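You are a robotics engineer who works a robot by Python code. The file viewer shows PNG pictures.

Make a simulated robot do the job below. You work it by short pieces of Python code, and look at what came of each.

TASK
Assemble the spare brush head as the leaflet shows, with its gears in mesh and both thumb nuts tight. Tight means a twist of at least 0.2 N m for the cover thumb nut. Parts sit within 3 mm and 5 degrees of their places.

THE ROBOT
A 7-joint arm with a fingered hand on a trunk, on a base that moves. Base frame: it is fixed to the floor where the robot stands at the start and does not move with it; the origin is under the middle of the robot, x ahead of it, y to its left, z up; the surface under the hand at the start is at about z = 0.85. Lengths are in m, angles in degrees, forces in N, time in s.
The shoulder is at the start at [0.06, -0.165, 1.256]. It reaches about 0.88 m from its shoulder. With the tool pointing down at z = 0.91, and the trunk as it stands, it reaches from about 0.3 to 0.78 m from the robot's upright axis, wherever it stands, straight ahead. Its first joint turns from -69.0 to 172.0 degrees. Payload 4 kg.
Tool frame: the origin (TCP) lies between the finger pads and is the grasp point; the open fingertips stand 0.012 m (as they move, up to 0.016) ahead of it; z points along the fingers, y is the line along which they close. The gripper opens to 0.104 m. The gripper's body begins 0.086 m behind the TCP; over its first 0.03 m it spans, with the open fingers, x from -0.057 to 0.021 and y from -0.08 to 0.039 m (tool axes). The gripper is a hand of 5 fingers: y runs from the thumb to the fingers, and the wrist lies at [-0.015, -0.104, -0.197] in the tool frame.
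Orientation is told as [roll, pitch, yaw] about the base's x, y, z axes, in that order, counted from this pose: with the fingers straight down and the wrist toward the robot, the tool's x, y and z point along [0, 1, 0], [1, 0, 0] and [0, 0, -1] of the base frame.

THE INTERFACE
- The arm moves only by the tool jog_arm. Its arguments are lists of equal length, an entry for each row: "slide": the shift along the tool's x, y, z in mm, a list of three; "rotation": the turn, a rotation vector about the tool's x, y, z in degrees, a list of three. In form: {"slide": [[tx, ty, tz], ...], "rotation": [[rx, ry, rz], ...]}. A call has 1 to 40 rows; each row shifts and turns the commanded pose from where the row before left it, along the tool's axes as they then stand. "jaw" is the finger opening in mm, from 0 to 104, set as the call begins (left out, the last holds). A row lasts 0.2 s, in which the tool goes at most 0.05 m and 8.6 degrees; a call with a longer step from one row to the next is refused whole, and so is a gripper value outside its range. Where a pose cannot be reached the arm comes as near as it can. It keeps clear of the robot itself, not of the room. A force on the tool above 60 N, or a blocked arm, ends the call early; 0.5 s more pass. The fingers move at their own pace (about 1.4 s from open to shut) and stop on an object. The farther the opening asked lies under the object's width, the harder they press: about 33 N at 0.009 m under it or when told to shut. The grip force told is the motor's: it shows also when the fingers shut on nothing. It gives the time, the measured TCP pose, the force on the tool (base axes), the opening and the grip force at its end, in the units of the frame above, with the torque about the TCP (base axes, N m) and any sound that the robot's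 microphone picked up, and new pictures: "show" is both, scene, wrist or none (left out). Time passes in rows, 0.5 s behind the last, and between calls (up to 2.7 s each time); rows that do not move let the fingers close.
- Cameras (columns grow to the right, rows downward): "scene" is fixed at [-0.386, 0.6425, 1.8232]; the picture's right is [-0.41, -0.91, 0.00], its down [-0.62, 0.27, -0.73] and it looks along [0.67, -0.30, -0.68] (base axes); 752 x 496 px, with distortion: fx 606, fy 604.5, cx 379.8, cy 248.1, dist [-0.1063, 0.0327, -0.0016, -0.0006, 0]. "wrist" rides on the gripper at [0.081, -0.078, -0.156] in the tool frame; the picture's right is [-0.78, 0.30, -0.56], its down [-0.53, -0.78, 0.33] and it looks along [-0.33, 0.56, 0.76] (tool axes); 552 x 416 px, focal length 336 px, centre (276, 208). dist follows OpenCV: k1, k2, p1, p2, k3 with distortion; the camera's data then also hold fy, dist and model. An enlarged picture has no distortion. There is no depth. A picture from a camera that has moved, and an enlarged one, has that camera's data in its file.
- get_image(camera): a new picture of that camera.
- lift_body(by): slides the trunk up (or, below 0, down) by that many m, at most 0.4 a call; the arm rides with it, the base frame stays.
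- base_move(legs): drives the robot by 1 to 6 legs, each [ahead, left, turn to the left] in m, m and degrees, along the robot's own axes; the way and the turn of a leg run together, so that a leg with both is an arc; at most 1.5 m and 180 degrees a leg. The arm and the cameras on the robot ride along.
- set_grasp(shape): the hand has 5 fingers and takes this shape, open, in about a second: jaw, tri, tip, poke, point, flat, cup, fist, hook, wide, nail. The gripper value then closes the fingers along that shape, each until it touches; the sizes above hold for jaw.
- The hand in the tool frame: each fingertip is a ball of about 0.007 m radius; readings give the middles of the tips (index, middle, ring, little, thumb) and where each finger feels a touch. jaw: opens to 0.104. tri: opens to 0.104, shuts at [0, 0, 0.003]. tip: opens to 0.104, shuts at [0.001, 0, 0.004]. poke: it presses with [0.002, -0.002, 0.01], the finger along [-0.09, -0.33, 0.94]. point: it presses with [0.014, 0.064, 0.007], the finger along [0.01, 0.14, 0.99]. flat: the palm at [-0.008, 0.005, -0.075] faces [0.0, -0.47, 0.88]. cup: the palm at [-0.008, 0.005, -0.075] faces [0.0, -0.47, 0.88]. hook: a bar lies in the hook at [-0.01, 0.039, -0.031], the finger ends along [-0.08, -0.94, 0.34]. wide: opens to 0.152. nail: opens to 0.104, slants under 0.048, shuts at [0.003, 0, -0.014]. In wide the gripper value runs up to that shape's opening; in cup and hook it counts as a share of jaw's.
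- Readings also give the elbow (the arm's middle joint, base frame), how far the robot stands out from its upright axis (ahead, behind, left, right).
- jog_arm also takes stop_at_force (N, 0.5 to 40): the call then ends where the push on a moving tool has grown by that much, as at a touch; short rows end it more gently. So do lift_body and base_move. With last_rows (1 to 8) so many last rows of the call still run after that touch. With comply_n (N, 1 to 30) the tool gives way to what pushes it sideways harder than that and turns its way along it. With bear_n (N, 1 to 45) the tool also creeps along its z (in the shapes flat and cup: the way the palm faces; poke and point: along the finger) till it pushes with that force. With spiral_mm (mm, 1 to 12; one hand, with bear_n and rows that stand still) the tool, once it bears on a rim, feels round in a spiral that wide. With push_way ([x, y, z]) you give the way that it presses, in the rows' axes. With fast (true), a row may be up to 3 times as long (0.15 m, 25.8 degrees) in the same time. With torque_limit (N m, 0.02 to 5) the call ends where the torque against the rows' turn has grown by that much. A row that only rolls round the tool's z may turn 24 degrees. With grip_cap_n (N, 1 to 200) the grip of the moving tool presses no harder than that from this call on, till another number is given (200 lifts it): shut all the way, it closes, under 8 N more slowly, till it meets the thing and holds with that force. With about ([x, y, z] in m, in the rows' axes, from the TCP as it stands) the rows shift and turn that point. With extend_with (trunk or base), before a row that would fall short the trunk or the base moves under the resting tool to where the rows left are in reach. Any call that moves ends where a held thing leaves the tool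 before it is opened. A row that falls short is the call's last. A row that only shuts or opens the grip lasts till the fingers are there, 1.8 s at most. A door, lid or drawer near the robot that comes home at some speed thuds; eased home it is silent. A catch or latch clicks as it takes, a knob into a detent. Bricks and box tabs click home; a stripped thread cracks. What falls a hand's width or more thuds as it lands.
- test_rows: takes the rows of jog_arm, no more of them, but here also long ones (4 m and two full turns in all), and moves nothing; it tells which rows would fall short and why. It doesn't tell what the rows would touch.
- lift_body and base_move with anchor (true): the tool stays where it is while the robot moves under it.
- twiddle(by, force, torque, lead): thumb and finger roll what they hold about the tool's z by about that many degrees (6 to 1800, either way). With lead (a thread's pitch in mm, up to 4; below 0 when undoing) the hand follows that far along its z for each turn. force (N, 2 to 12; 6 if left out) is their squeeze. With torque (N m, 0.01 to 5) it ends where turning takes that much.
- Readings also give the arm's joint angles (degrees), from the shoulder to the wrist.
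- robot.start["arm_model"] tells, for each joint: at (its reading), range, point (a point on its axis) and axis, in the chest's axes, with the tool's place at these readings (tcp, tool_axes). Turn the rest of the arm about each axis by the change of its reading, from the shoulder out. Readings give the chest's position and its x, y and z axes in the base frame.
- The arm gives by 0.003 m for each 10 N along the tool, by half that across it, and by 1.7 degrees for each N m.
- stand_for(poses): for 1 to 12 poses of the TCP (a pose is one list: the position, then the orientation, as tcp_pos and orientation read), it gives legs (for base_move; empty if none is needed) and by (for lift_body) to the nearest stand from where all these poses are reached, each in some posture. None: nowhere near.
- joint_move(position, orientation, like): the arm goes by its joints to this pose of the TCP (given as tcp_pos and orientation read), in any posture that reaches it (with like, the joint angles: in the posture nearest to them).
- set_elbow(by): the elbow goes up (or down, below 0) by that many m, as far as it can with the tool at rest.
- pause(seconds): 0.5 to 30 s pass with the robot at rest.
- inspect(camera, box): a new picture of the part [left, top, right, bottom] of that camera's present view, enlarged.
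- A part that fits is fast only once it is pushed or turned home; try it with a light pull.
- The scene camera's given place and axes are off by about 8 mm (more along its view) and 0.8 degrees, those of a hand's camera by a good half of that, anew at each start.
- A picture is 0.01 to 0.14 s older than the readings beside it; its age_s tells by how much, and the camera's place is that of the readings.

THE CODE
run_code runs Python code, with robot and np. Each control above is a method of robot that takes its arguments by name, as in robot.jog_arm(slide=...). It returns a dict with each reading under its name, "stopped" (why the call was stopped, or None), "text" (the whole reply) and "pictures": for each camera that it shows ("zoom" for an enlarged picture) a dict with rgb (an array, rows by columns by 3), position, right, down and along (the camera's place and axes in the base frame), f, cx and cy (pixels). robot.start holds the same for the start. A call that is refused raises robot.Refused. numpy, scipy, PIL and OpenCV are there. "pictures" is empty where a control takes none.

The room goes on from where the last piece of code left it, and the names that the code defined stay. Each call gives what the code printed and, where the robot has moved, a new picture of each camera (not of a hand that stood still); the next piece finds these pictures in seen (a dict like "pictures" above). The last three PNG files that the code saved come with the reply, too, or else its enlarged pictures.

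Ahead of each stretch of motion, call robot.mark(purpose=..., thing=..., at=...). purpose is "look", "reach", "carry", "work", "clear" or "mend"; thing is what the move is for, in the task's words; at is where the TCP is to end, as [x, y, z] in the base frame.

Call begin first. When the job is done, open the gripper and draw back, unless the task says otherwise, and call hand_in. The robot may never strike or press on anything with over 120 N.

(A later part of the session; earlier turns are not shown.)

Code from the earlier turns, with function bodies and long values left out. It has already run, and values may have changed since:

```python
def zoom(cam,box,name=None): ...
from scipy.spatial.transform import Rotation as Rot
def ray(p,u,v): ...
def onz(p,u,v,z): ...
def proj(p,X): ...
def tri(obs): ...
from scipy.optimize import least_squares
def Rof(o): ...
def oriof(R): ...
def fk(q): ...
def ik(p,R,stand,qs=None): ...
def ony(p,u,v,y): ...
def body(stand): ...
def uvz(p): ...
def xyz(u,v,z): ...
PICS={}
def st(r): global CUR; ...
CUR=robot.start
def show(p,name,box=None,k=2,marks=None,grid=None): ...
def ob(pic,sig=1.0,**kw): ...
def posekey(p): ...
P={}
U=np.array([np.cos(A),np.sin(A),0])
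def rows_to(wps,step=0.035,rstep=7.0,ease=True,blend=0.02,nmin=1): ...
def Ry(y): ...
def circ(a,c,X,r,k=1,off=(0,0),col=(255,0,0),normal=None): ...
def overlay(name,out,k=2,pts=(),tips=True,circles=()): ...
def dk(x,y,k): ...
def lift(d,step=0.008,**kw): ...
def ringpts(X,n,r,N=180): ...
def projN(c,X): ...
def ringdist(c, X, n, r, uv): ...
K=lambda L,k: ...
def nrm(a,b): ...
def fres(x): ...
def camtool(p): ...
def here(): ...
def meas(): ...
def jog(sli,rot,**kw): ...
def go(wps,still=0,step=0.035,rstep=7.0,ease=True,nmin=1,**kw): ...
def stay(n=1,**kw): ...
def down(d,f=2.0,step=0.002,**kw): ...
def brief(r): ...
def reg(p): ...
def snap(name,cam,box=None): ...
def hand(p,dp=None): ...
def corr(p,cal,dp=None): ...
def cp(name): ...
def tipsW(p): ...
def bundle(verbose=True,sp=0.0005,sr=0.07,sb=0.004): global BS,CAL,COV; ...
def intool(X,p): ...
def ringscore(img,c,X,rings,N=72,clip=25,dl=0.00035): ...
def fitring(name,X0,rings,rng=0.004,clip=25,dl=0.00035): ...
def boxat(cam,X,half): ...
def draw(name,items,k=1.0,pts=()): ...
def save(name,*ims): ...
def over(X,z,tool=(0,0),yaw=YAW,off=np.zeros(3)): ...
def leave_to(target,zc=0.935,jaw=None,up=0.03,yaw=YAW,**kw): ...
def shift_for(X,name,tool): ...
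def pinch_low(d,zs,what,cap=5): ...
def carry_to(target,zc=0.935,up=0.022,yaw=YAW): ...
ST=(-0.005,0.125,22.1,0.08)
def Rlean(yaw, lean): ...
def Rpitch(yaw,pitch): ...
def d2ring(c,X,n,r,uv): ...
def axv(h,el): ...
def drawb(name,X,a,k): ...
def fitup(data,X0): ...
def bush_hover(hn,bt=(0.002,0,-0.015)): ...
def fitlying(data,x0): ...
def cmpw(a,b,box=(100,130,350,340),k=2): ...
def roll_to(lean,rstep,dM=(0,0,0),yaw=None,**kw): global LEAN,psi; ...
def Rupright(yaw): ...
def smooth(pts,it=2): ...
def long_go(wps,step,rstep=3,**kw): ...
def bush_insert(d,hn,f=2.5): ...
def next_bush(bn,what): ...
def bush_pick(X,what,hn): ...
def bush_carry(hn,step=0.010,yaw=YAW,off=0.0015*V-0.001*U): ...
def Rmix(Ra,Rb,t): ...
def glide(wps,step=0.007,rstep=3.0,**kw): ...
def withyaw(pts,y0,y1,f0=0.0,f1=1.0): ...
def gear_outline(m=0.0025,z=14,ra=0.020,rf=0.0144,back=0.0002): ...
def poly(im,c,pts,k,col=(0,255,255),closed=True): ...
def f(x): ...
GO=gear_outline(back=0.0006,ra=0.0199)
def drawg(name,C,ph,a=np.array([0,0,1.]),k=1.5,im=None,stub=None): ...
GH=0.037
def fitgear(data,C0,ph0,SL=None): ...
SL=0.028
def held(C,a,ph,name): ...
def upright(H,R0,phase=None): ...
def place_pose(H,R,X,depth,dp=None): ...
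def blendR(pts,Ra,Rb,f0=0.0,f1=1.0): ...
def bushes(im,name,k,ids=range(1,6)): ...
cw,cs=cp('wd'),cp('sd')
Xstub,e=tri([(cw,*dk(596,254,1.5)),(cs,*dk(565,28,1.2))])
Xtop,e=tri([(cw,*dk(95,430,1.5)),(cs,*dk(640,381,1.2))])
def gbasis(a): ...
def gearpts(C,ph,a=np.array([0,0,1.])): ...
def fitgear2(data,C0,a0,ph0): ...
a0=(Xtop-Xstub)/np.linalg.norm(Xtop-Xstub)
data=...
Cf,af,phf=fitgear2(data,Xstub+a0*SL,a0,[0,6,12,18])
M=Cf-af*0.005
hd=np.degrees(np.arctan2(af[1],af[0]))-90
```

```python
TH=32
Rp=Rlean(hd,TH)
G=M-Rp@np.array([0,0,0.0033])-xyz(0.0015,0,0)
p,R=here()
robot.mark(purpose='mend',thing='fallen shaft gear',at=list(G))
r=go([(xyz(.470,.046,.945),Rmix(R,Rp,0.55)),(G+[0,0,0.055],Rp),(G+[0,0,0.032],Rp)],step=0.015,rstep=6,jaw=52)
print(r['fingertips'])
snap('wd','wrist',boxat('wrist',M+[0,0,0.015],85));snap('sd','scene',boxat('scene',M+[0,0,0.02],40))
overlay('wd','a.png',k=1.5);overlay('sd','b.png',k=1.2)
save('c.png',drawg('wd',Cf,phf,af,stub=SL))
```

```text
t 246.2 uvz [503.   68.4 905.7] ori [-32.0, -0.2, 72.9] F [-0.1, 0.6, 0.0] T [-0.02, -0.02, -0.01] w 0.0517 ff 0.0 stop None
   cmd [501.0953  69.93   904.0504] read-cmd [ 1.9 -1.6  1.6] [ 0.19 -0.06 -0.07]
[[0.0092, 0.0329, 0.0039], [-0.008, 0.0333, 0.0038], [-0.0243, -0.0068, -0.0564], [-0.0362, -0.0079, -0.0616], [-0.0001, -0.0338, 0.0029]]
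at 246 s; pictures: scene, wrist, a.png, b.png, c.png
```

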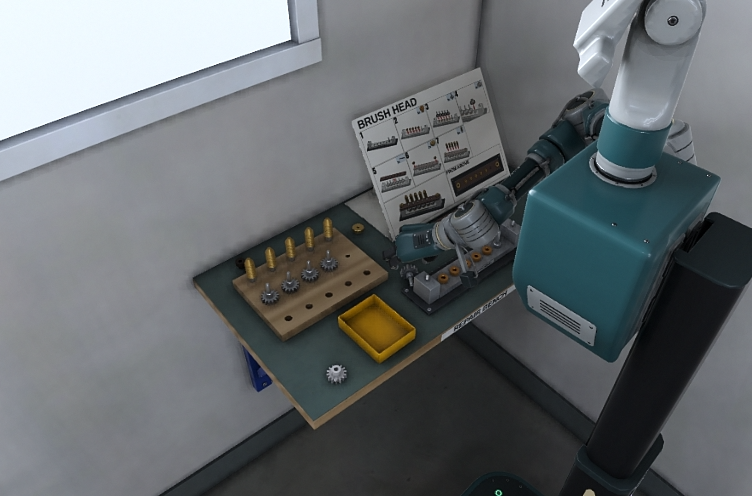

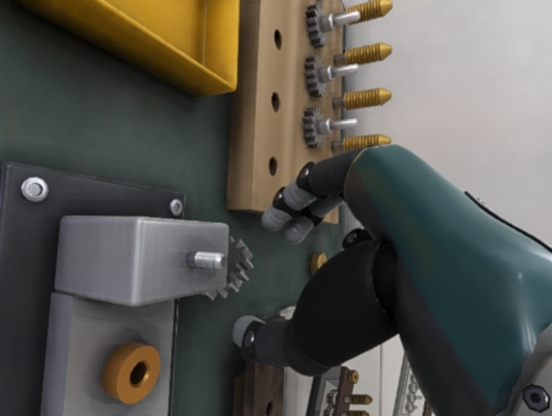

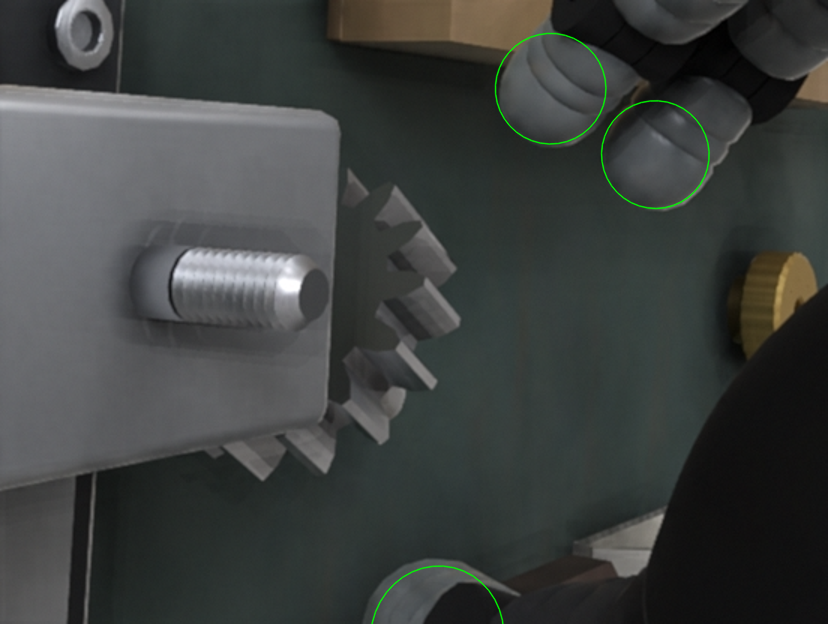

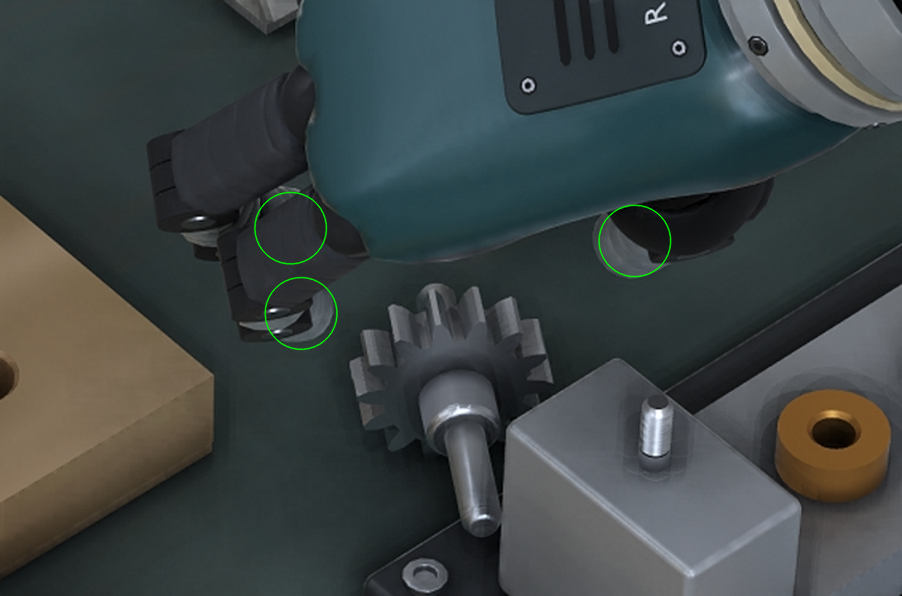

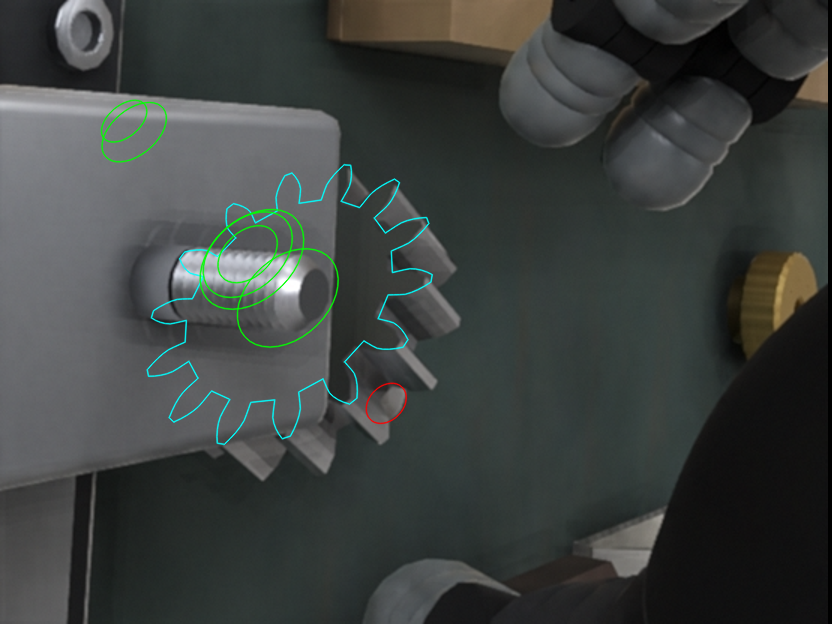

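```python
p,R=here();T_,R_=hand(PICS['wd']);dp=T_-p;print(uvz(dp)*1000)
Rq=Rot.from_rotvec(af*np.radians(3.8)).as_matrix()@Rp
nn=np.cross(af,[0,0,-1.]);nn/=np.linalg.norm(nn);print(uvz(nn))
G=M+0.025*nn-Rq@np.array([0.0003,0.025,0.0038])-dp*[1,1,0.5]-[0,0,0.0003];print(uvz(G)*1000)
r=go([(G+[0,0,0.014],Rq),(G,Rq)],step=0.005,ease=False,stop_at_force=3)
snap('sd','scene',boxat('scene',M+[0,0,0.005],32))
overlay('sd','a.png',k=1.2)
print([ (uvz(t-M)*1000).round(1) for t in tipsW(PICS['sd'])])
```

```text
[ 1.6324 -1.5918  0.5102]
[-0.5553 -0.8317 -0.    ]
[473.3517  30.1716 873.7277]
t 248.8 uvz [480.5  38.1 892. ] ori [-32.0, 2.8, 73.1] F [-1.1, 0.6, 1.5] T [0.06, -0.02, 0.01] w 0.0523 ff 0.0 stop stopped in row 11: the force on the tool changed by as much as was asked; the commanded pose now lies on the row's line, as far along as the tool got
   | touch: [[0.0075, 0.0353, 0.0106], [-0.0047, 0.0318, 0.0079], -, -, -]
   cmd [479.7673  39.3656 891.5023] read-cmd [ 0.8 -1.2  0.5] [ 0.12 -0.04  0.12]
[array([-10.3,  -0.6,  13. ]), array([ 3. , -8.4, 22.9]), array([-33.4, -28.9,  83.7]), array([-27.6, -33.4,  94.5]), array([-40.9, -59.9,  22. ])]
at 249 s; pictures: scene, wrist, a.png
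```

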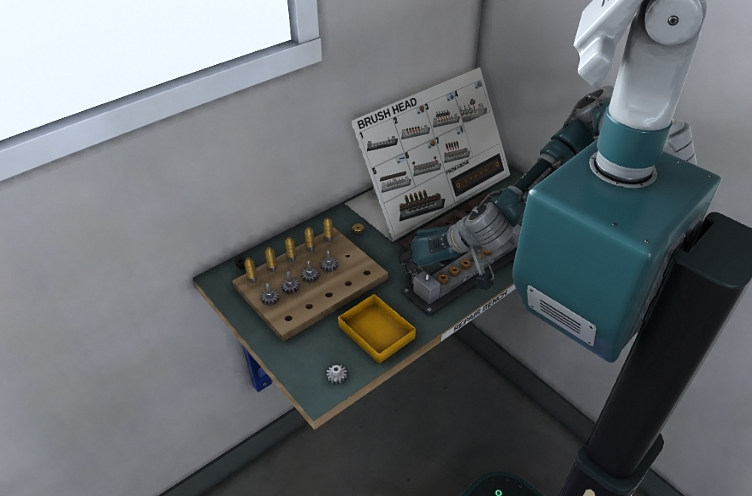

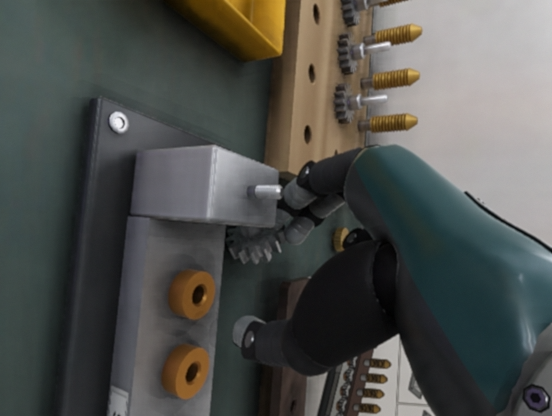

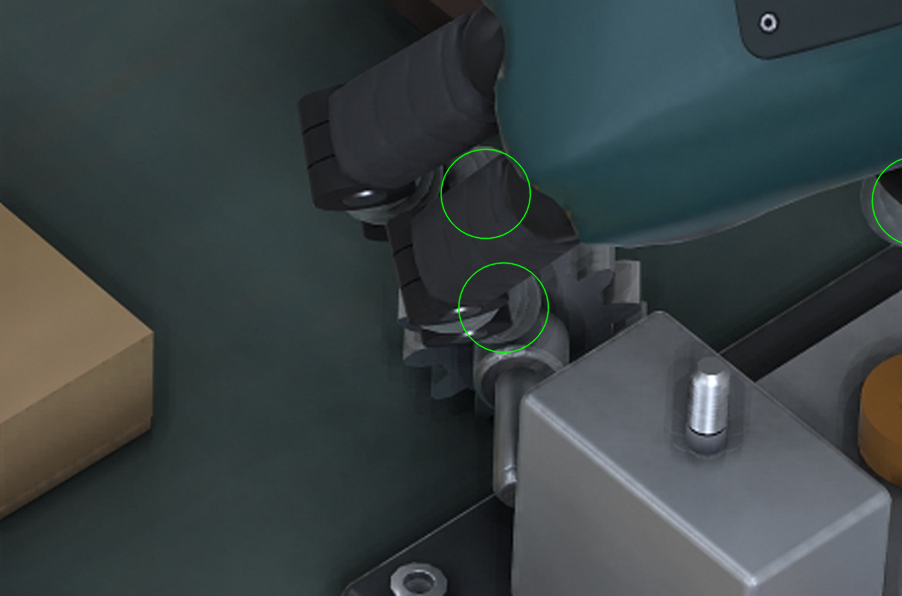

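```python
p,R=here()
nn=-nn
G=M+0.025*nn-Rq@np.array([0.0003,0.025,0.0038])-dp*[1,1,0.5]-[0,0,0.0003];print(uvz(G)*1000)
assert np.linalg.norm(G-M)<0.008
r=go([(p+[0,0,0.016],R),(np.r_[G[:2],0.915],R)],step=0.010)
snap('wd','wrist',boxat('wrist',M,65));snap('sd','scene',boxat('scene',M,26))
save('a.png',show(PICS['wd'],None,k=1.5),show(PICS['sd'],None,k=1.2))
save('b.png',drawg('wd',Cf,phf,af,stub=SL),drawg('sd',Cf,phf,af,k=1.2,stub=SL))
```

```text
[501.1152  71.7551 873.7277]
t 250.9 uvz [503.3  70.9 915. ] ori [-32.4, 3.4, 73.1] F [-0.2, -1.3, 0.7] T [-0.01, 0.01, 0.02] w 0.0523 ff 0.0 stop None
   cmd [501.1152  71.7551 915.    ] read-cmd [ 2.2 -0.9  0. ] [-0.57 -0.24  0.14]
at 251 s; pictures: scene, wrist, a.png, b.png
```

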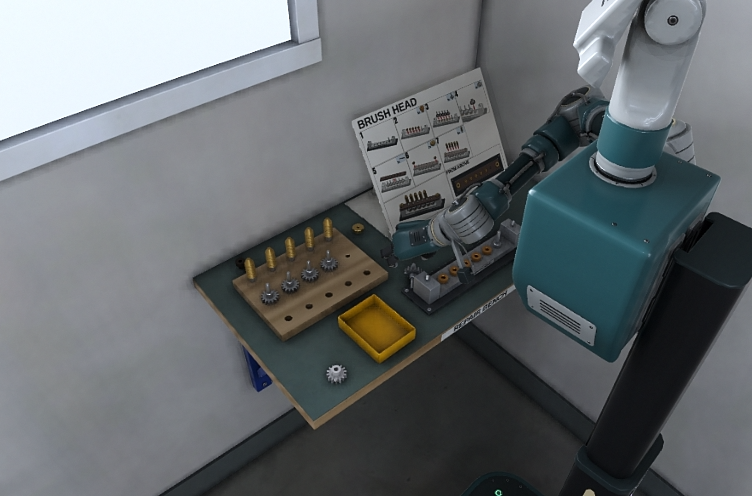

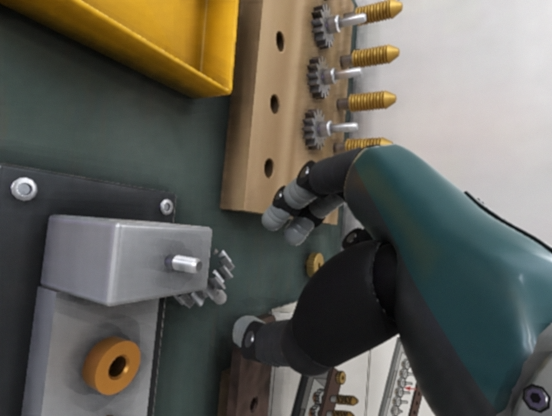

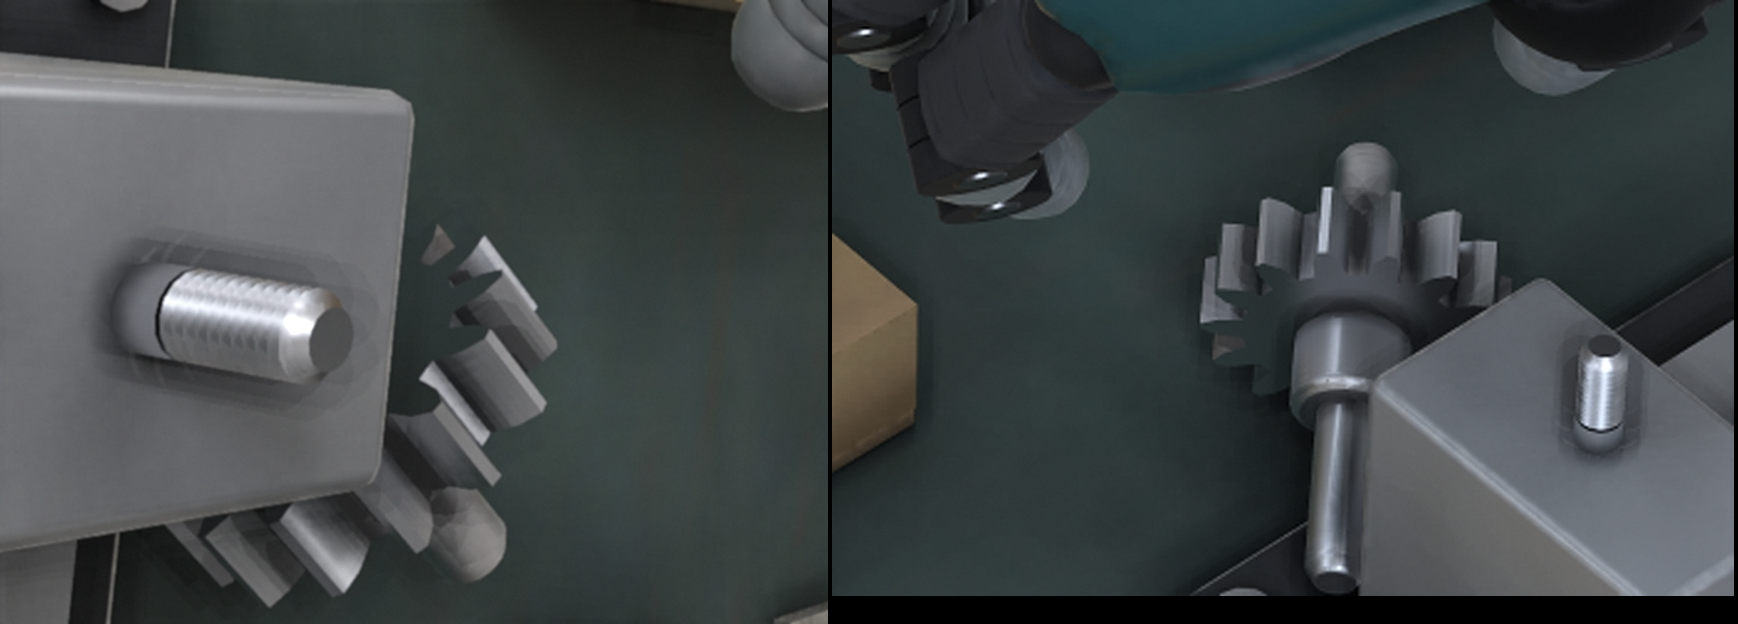

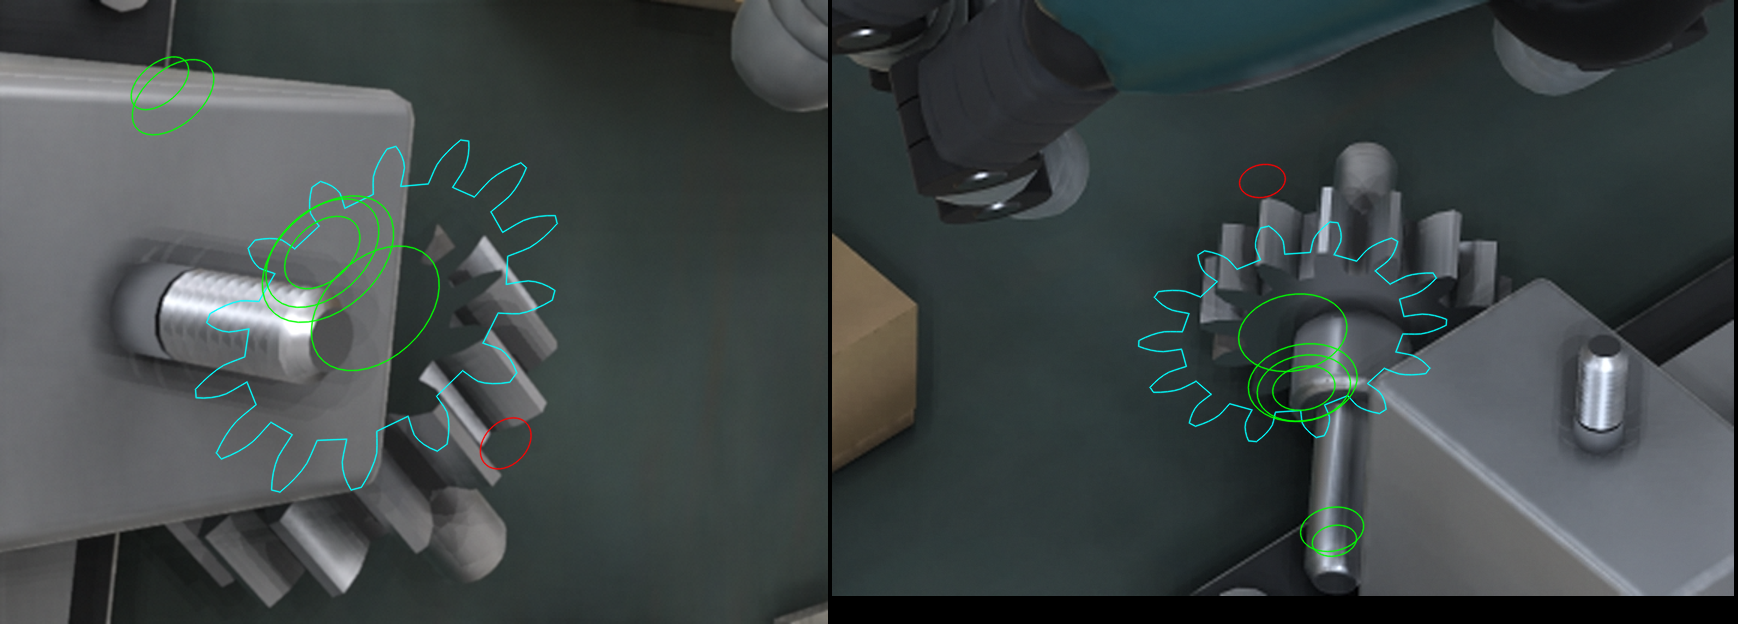

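```python
cw,cs=cp('wd'),cp('sd')
data=[(cw,'tipb',K([(556,348),(545,405),(499,481),(417,552),(343,592),(270,605),(228,585)],1.5)),(cw,'tip',K([(438,227),(486,238),(500,275),(491,334),(433,366)],1.5)),(cw,'stub',K([(477,545)],1.5)),
      (cs,'tip',K([(428,268),(492,252),(561,258),(620,277),(660,305),(390,290),(371,323),(383,358),(425,390)],1.2)),(cs,'tipb',K([(433,200),(496,188),(564,193),(625,212),(664,242),(394,225),(375,259)],1.2)),(cs,'top',K([(501,582)],1.2))]
Cf,af,phf=fitgear2(data,Cf+xyz(-.004,-.006,0),axv(172,-10),[0,6,12,18])
print('heading',np.degrees(np.arctan2(af[1],af[0])),'elev',np.degrees(np.arcsin(af[2])),'top',uvz(Cf+af*GH)*1000)
GR=[(0,0.007),(0.011,0.007),(0.012,0.006),(0.012,0.004),(GH-0.002,0.004),(GH,0.0028)]
save('b.png',drawg('wd',Cf,phf,af,stub=SL),drawg('sd',Cf,phf,af,k=1.2,stub=SL))
M=Cf-0.005*af;print(uvz(M)*1000)
```

```text
gear top [494.54  65.9  868.9 ] axis [-0.678  0.701 -0.222] phase 13.1 stub [513.52  46.28 875.12] rms 0.59
heading 150.74481010280658 elev -12.826209805282769 top [469.4603  91.8335 860.6912]
[497.931   62.3974 870.015 ]
at 251 s; pictures: b.png
```

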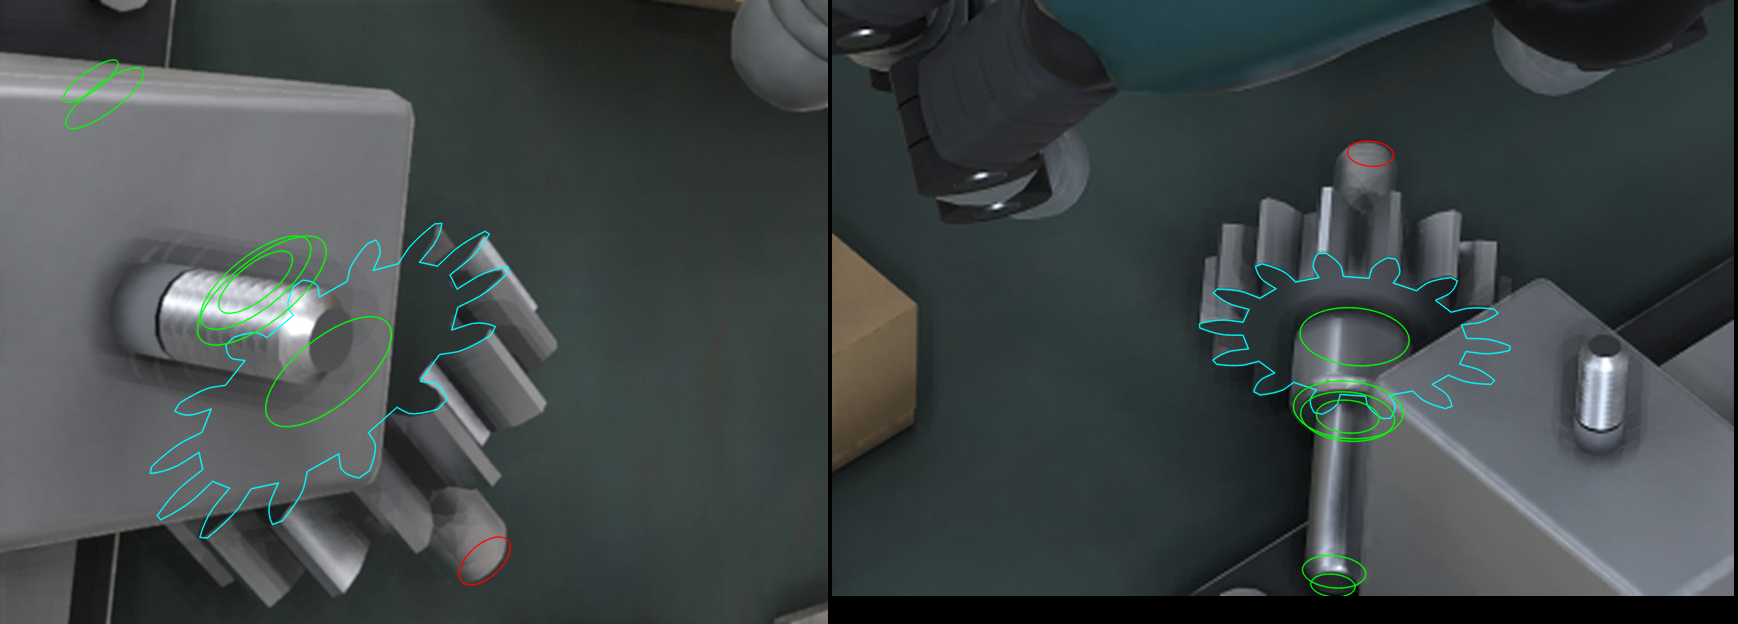

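```python
hd=np.degrees(np.arctan2(af[1],af[0]))-90
Rq=Rlean(hd,20)
upg,_=gbasis(af)
Q=M+0.0054*upg
p,R=here();T_,R_=hand(PICS['wd']);dp=T_-p;print('dp',uvz(dp)*1000)
print('stud pred',(proj(cw,P['sL'])+.5)*1.5,'seen (331,340)')
G=Q-Rq@np.array([0.0003,0.0,0.0033])-dp
print('M',uvz(M)*1000,'G',uvz(G)*1000,oriof(Rq))
for t in ([0.009,0.032,0.0038],[-0.009,0.032,0.0038],[0,-0.033,0.0027]):
    X=G+dp+Rq@np.array(t);print(uvz(X)*1000,'axial',(X-M)@af*1000,'up',(X-M)@upg*1000)
```

```text
dp [ 1.7777 -0.5608 -0.2009]
stud pred [343.9441 336.3981] seen (331,340)
M [497.931   62.3974 870.015 ] G [494.7312  64.4285 878.6847] [-20.       0.      60.7448]
[514.5343  91.2596 871.8348] axial 8.569456108480972 up 3.8174634270207126
[526.2936  79.1015 877.9912] axial -9.28963864718061 up 6.065292270215879
[473.4306  40.2617 875.9467] axial -0.22272395115451904 up 6.032766972575368
at 251 s; pictures: none, as the robot has not moved
```

```python
robot.mark(purpose='mend',thing='fallen shaft gear',at=list(G))
r=go([(G+[0,0,0.018],Rq),(G,Rq)],step=0.005,rstep=4,ease=False,stop_at_force=3,jaw=51)
snap('sd','scene',boxat('scene',M+[0,0,0.005],32));snap('k0','wrist',[205,205,345,345])
overlay('sd','a.png',k=1.2);save('b.png',drawg('k0',Cf,phf,af,stub=SL))
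print([ (uvz(t-M)*1000).round(1) for t in tipsW(PICS['sd'])])
```

```text
t 252.9 uvz [496.7  65.2 879.9] ori [-20.2, 0.2, 60.7] F [0.0, -0.5, -0.2] T [-0.01, 0.0, 0.0] w 0.0518 ff 0.0 stop None
   cmd [494.7312  64.4285 878.6847] read-cmd [2.  0.8 1.2] [-0.27 -0.08 -0.04]
[array([16.8, 29.4,  2.9]), array([29.3, 18.2,  8.8]), array([-3.9, -4.8, 70.5]), array([  1.8, -12.3,  79.5]), array([-25.1, -22.1,   6.6])]
at 253 s; pictures: scene, wrist, a.png, b.png
```

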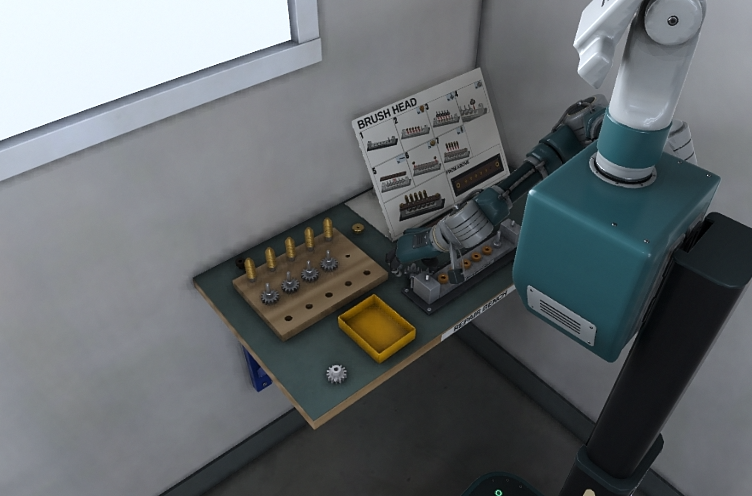

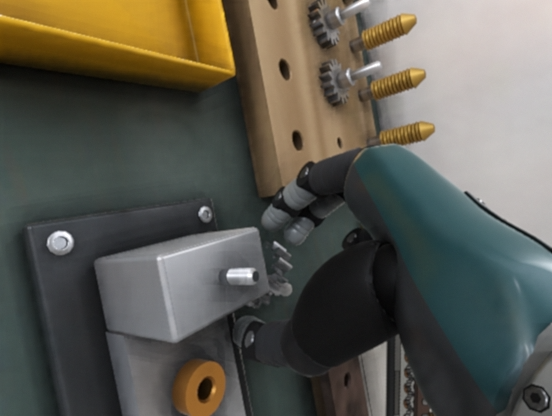

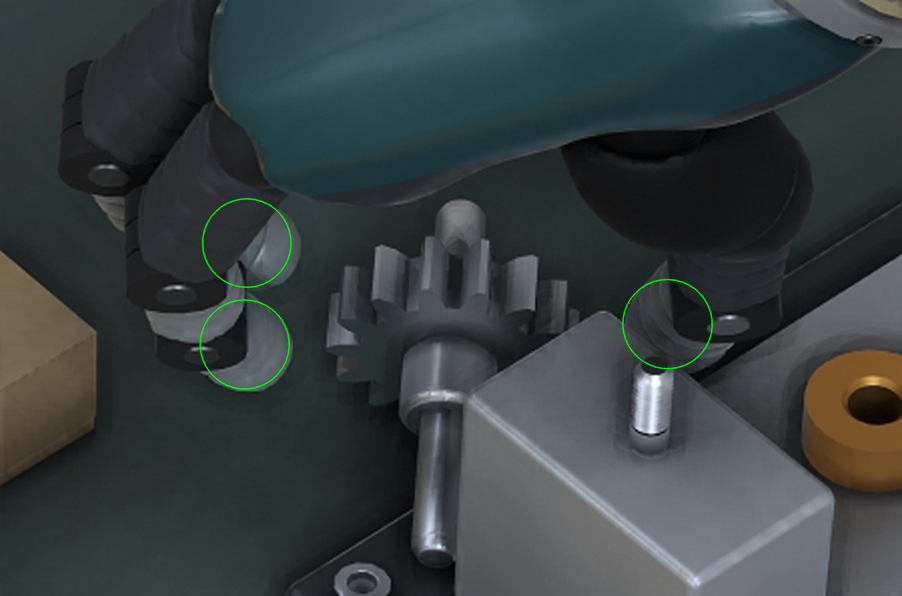

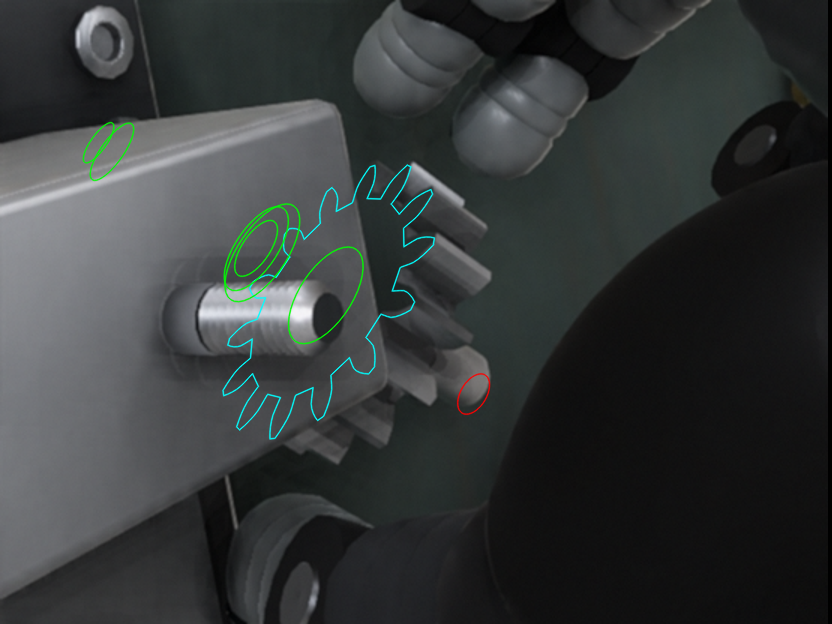

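```python
r=stay(2,jaw=0,grip_cap_n=6);print(r['fingertips'])
snap('sd','scene',boxat('scene',M+[0,0,0.005],32));snap('k1','wrist',[205,205,345,345])
save('b.png',drawg('k1',Cf,phf,af,stub=SL),show(PICS['sd'],None,k=1.2))
```

```text
t 254.7 uvz [497.   65.2 879.8] ori [-20.2, 0.2, 60.7] F [-0.4, 0.1, 0.3] T [-0.01, -0.01, 0.03] w 0.0267 ff 5.5 stop None
   | mean force: [-0.25, 0.2, 0.22]
   | touch: [[0.007, 0.008, 0.0068], [-0.0084, 0.0162, 0.0043], -, -, [-0.0004, -0.019, 0.0026]]
   cmd [494.7312  64.4285 878.6847] read-cmd [2.3 0.8 1.1] [-0.27 -0.08 -0.04]
[[0.0095, 0.0118, 0.0042], [-0.0086, 0.0218, 0.0041], [-0.0243, -0.0068, -0.0564], [-0.0362, -0.0079, -0.0616], [0.0001, -0.0256, 0.0029]]
at 255 s; pictures: scene, wrist, b.png
```

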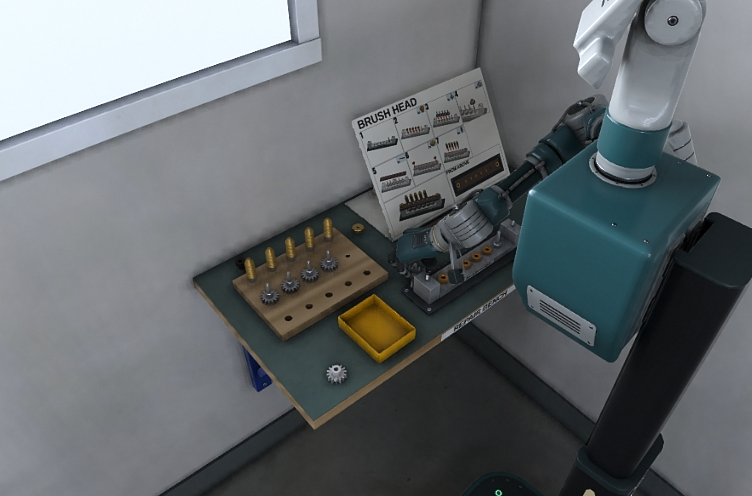

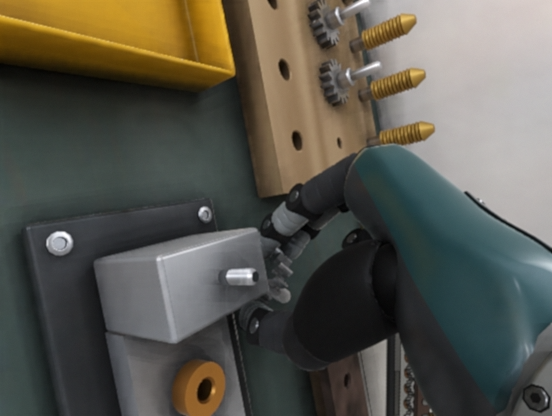

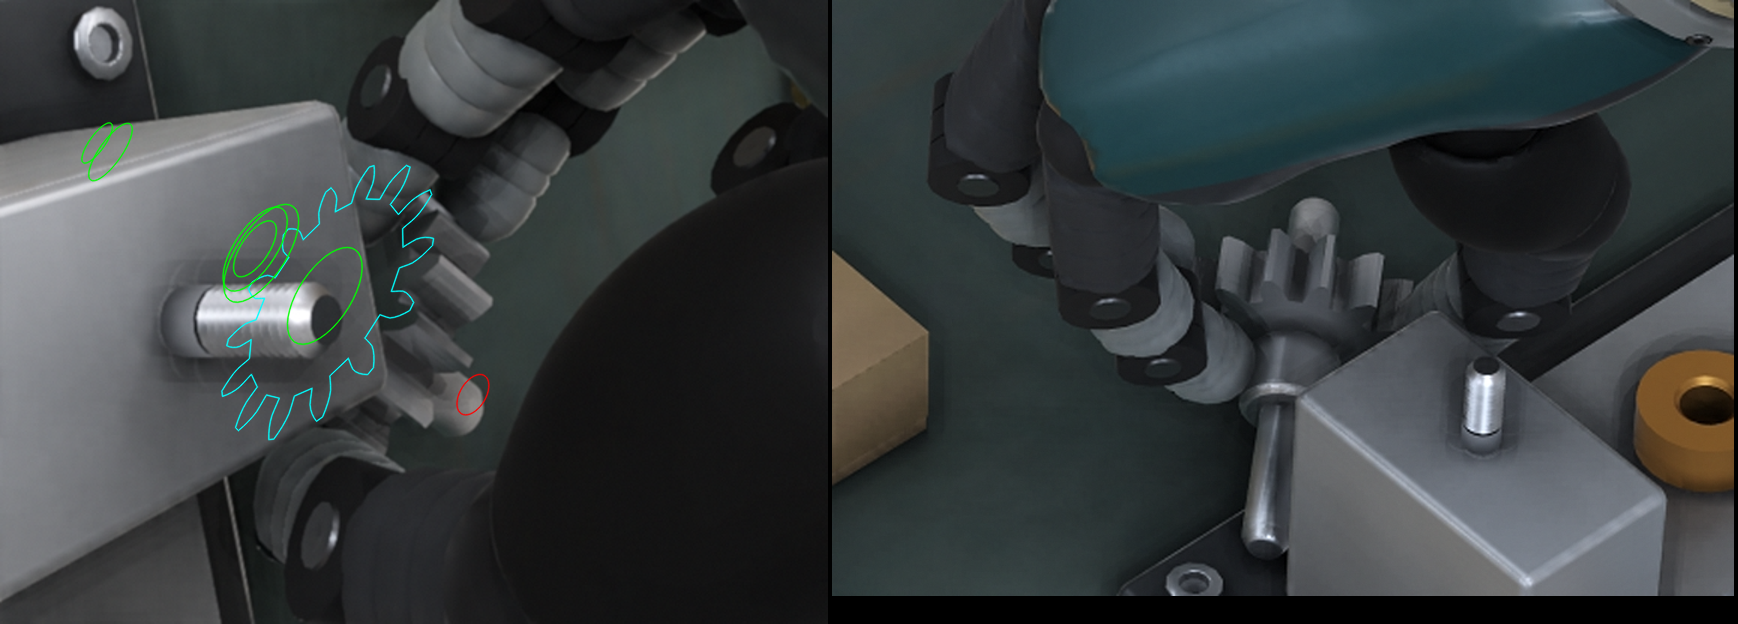

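```python
p,R=here();nh=axv(hd,0)
def rigid(ang,Mn):
    Q_=Rot.from_rotvec(nh*np.radians(ang)).as_matrix();return Mn+Q_@(p-M),Q_@R,Q_@af
sg=1 if rigid(10,M)[2][2]>af[2] else -1
w=[rigid(sg*4,M+xyz(.002,-.001,.004)),rigid(sg*18,M+xyz(.012,-.006,.005)),rigid(sg*54,xyz(.522,.052,.8725))]
print(sg,[ (uvz(a*1000).round(1),oriof(b).round(1),uvz(c).round(2)) for a,b,c in w])
assert w[-1][2][2]>0.6
r=go([(a,b) for a,b,c in w],step=0.004,rstep=2.8)
print(r['fingertips'])
M2=xyz(.522,.052,.8725)
snap('sd','scene',boxat('scene',M2+[0,0,0.005],30));snap('k2','wrist',[205,205,345,345])
save('b.png',show(PICS['k2'],None,k=1.5),show(PICS['sd'],None,k=1.2))
```

```text
1 [(array([497.2,  63. , 882.9]), array([-16. ,   0. ,  60.7]), array([-0.69,  0.71, -0.15])), (array([508.7,  56.4, 884.4]), array([-2. ,  0. , 60.7]), array([-0.69,  0.72,  0.09])), (array([524.7,  47.9, 880.6]), array([34. , -0. , 60.7]), array([-0.52,  0.54,  0.66]))]
t 259.4 uvz [526.2  48.2 881.2] ori [33.9, 0.0, 60.6] F [-0.3, -1.3, 2.5] T [-0.05, 0.02, -0.03] w 0.0194 ff 5.9 stop None
   | touch: [[0.0089, 0.0045, 0.0062], [-0.0074, 0.0167, 0.0085], -, -, [0.0004, -0.0174, 0.0032]]
   cmd [524.7324  47.8977 880.5768] read-cmd [1.5 0.3 0.6] [-0.05 -0.09 -0.14]
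[[0.0087, 0.0081, 0.0039], [-0.009, 0.0202, 0.004], [-0.0248, -0.0052, -0.0638], [-0.0363, -0.0055, -0.069], [-0.0003, -0.0219, 0.0031]]
at 259 s; pictures: scene, wrist, b.png
```

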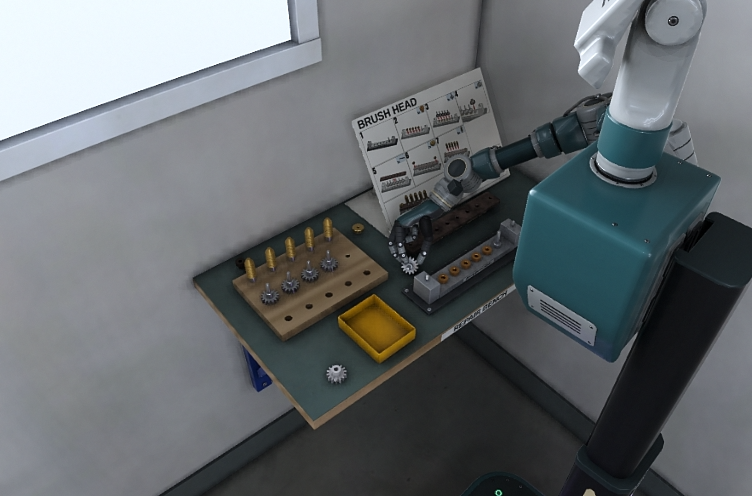

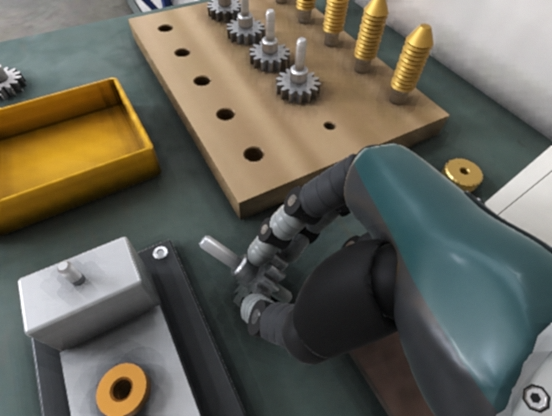

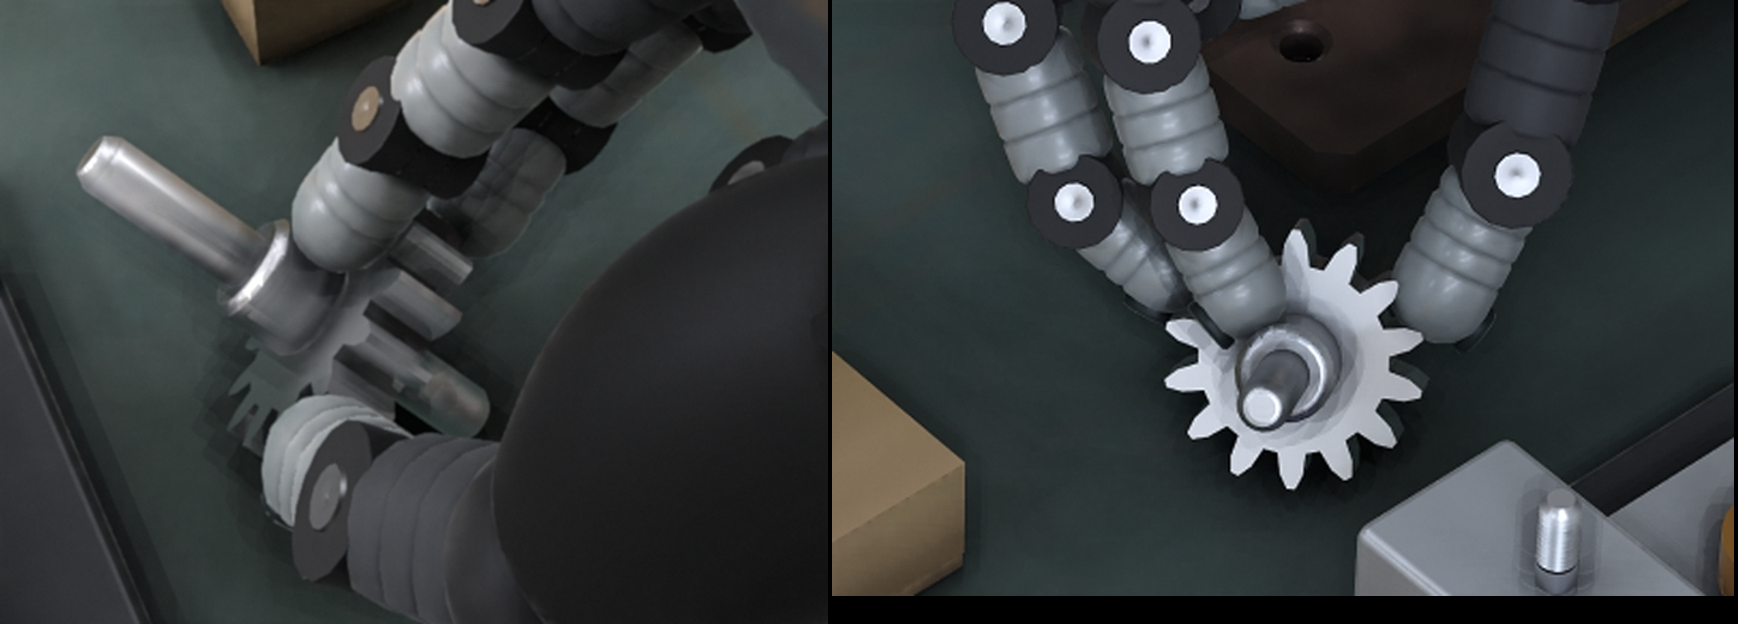

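```python
cw,cs=cp('k2'),cp('sd')
data=[(cw,'top',K([(92,160)],1.5)),(cw,'stub',K([(479,413)],1.5)),(cw,'tipb',K([(470,270),(460,317)],1.5)),
      (cs,'tip',K([(464,229),(520,246),(563,284),(588,336),(589,392),(561,442),(514,477),(458,488),(402,472),(356,434),(333,381),(334,324)],1.2)),(cs,'top',K([(429,406)],1.2))]
Cf,af,phf=fitgear2(data,M2+xyz(-.003,.003,0),axv(150,38),[0,6,12,18])
print('heading',np.degrees(np.arctan2(af[1],af[0])),'elev',np.degrees(np.arcsin(af[2])),'top',uvz(Cf+af*GH)*1000,'lowest',gearpts(Cf-0.01*af,phf,af)[:,2].min())
save('b.png',drawg('k2',Cf,phf,af,stub=SL),drawg('sd',Cf,phf,af,k=1.2,stub=SL))
```

```text
gear top [518.52  54.97 871.04] axis [-0.525  0.652  0.546] phase 5.5 stub [533.23  36.71 855.74] rms 0.33
heading 145.55857783407967 elev 33.11921975473719 top [499.078   79.1054 891.2598] lowest 0.848952610286006
at 259 s; pictures: b.png
```

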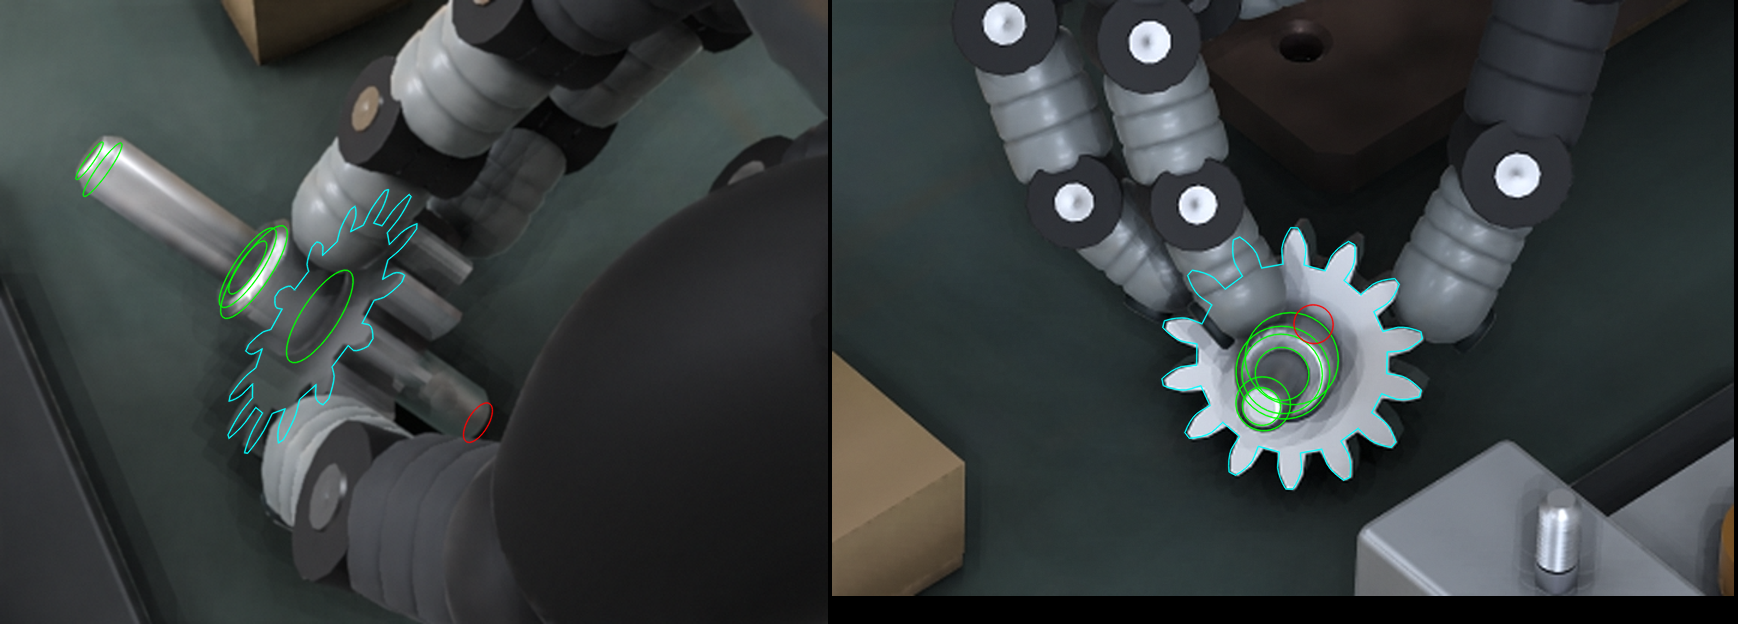

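```python
r=stay(2,jaw=54)
M=Cf-0.005*af
snap('sd','scene',boxat('scene',M+[0,0,0.005],30));snap('k2','wrist',[205,205,345,345])
save('b.png',show(PICS['k2'],None,k=1.5),show(PICS['sd'],None,k=1.2))
```

```text
t 261.3 uvz [525.9  47.6 882.1] ori [33.9, 0.0, 60.5] F [0.9, 0.3, 0.1] T [0.03, -0.03, 0.0] w 0.0542 ff 0.1 stop None
   | mean force: [0.31, -0.38, 0.93]
   cmd [524.7324  47.8977 880.5768] read-cmd [ 1.1 -0.3  1.5] [-0.05 -0.09 -0.24]
at 261 s; pictures: scene, wrist, b.png
```

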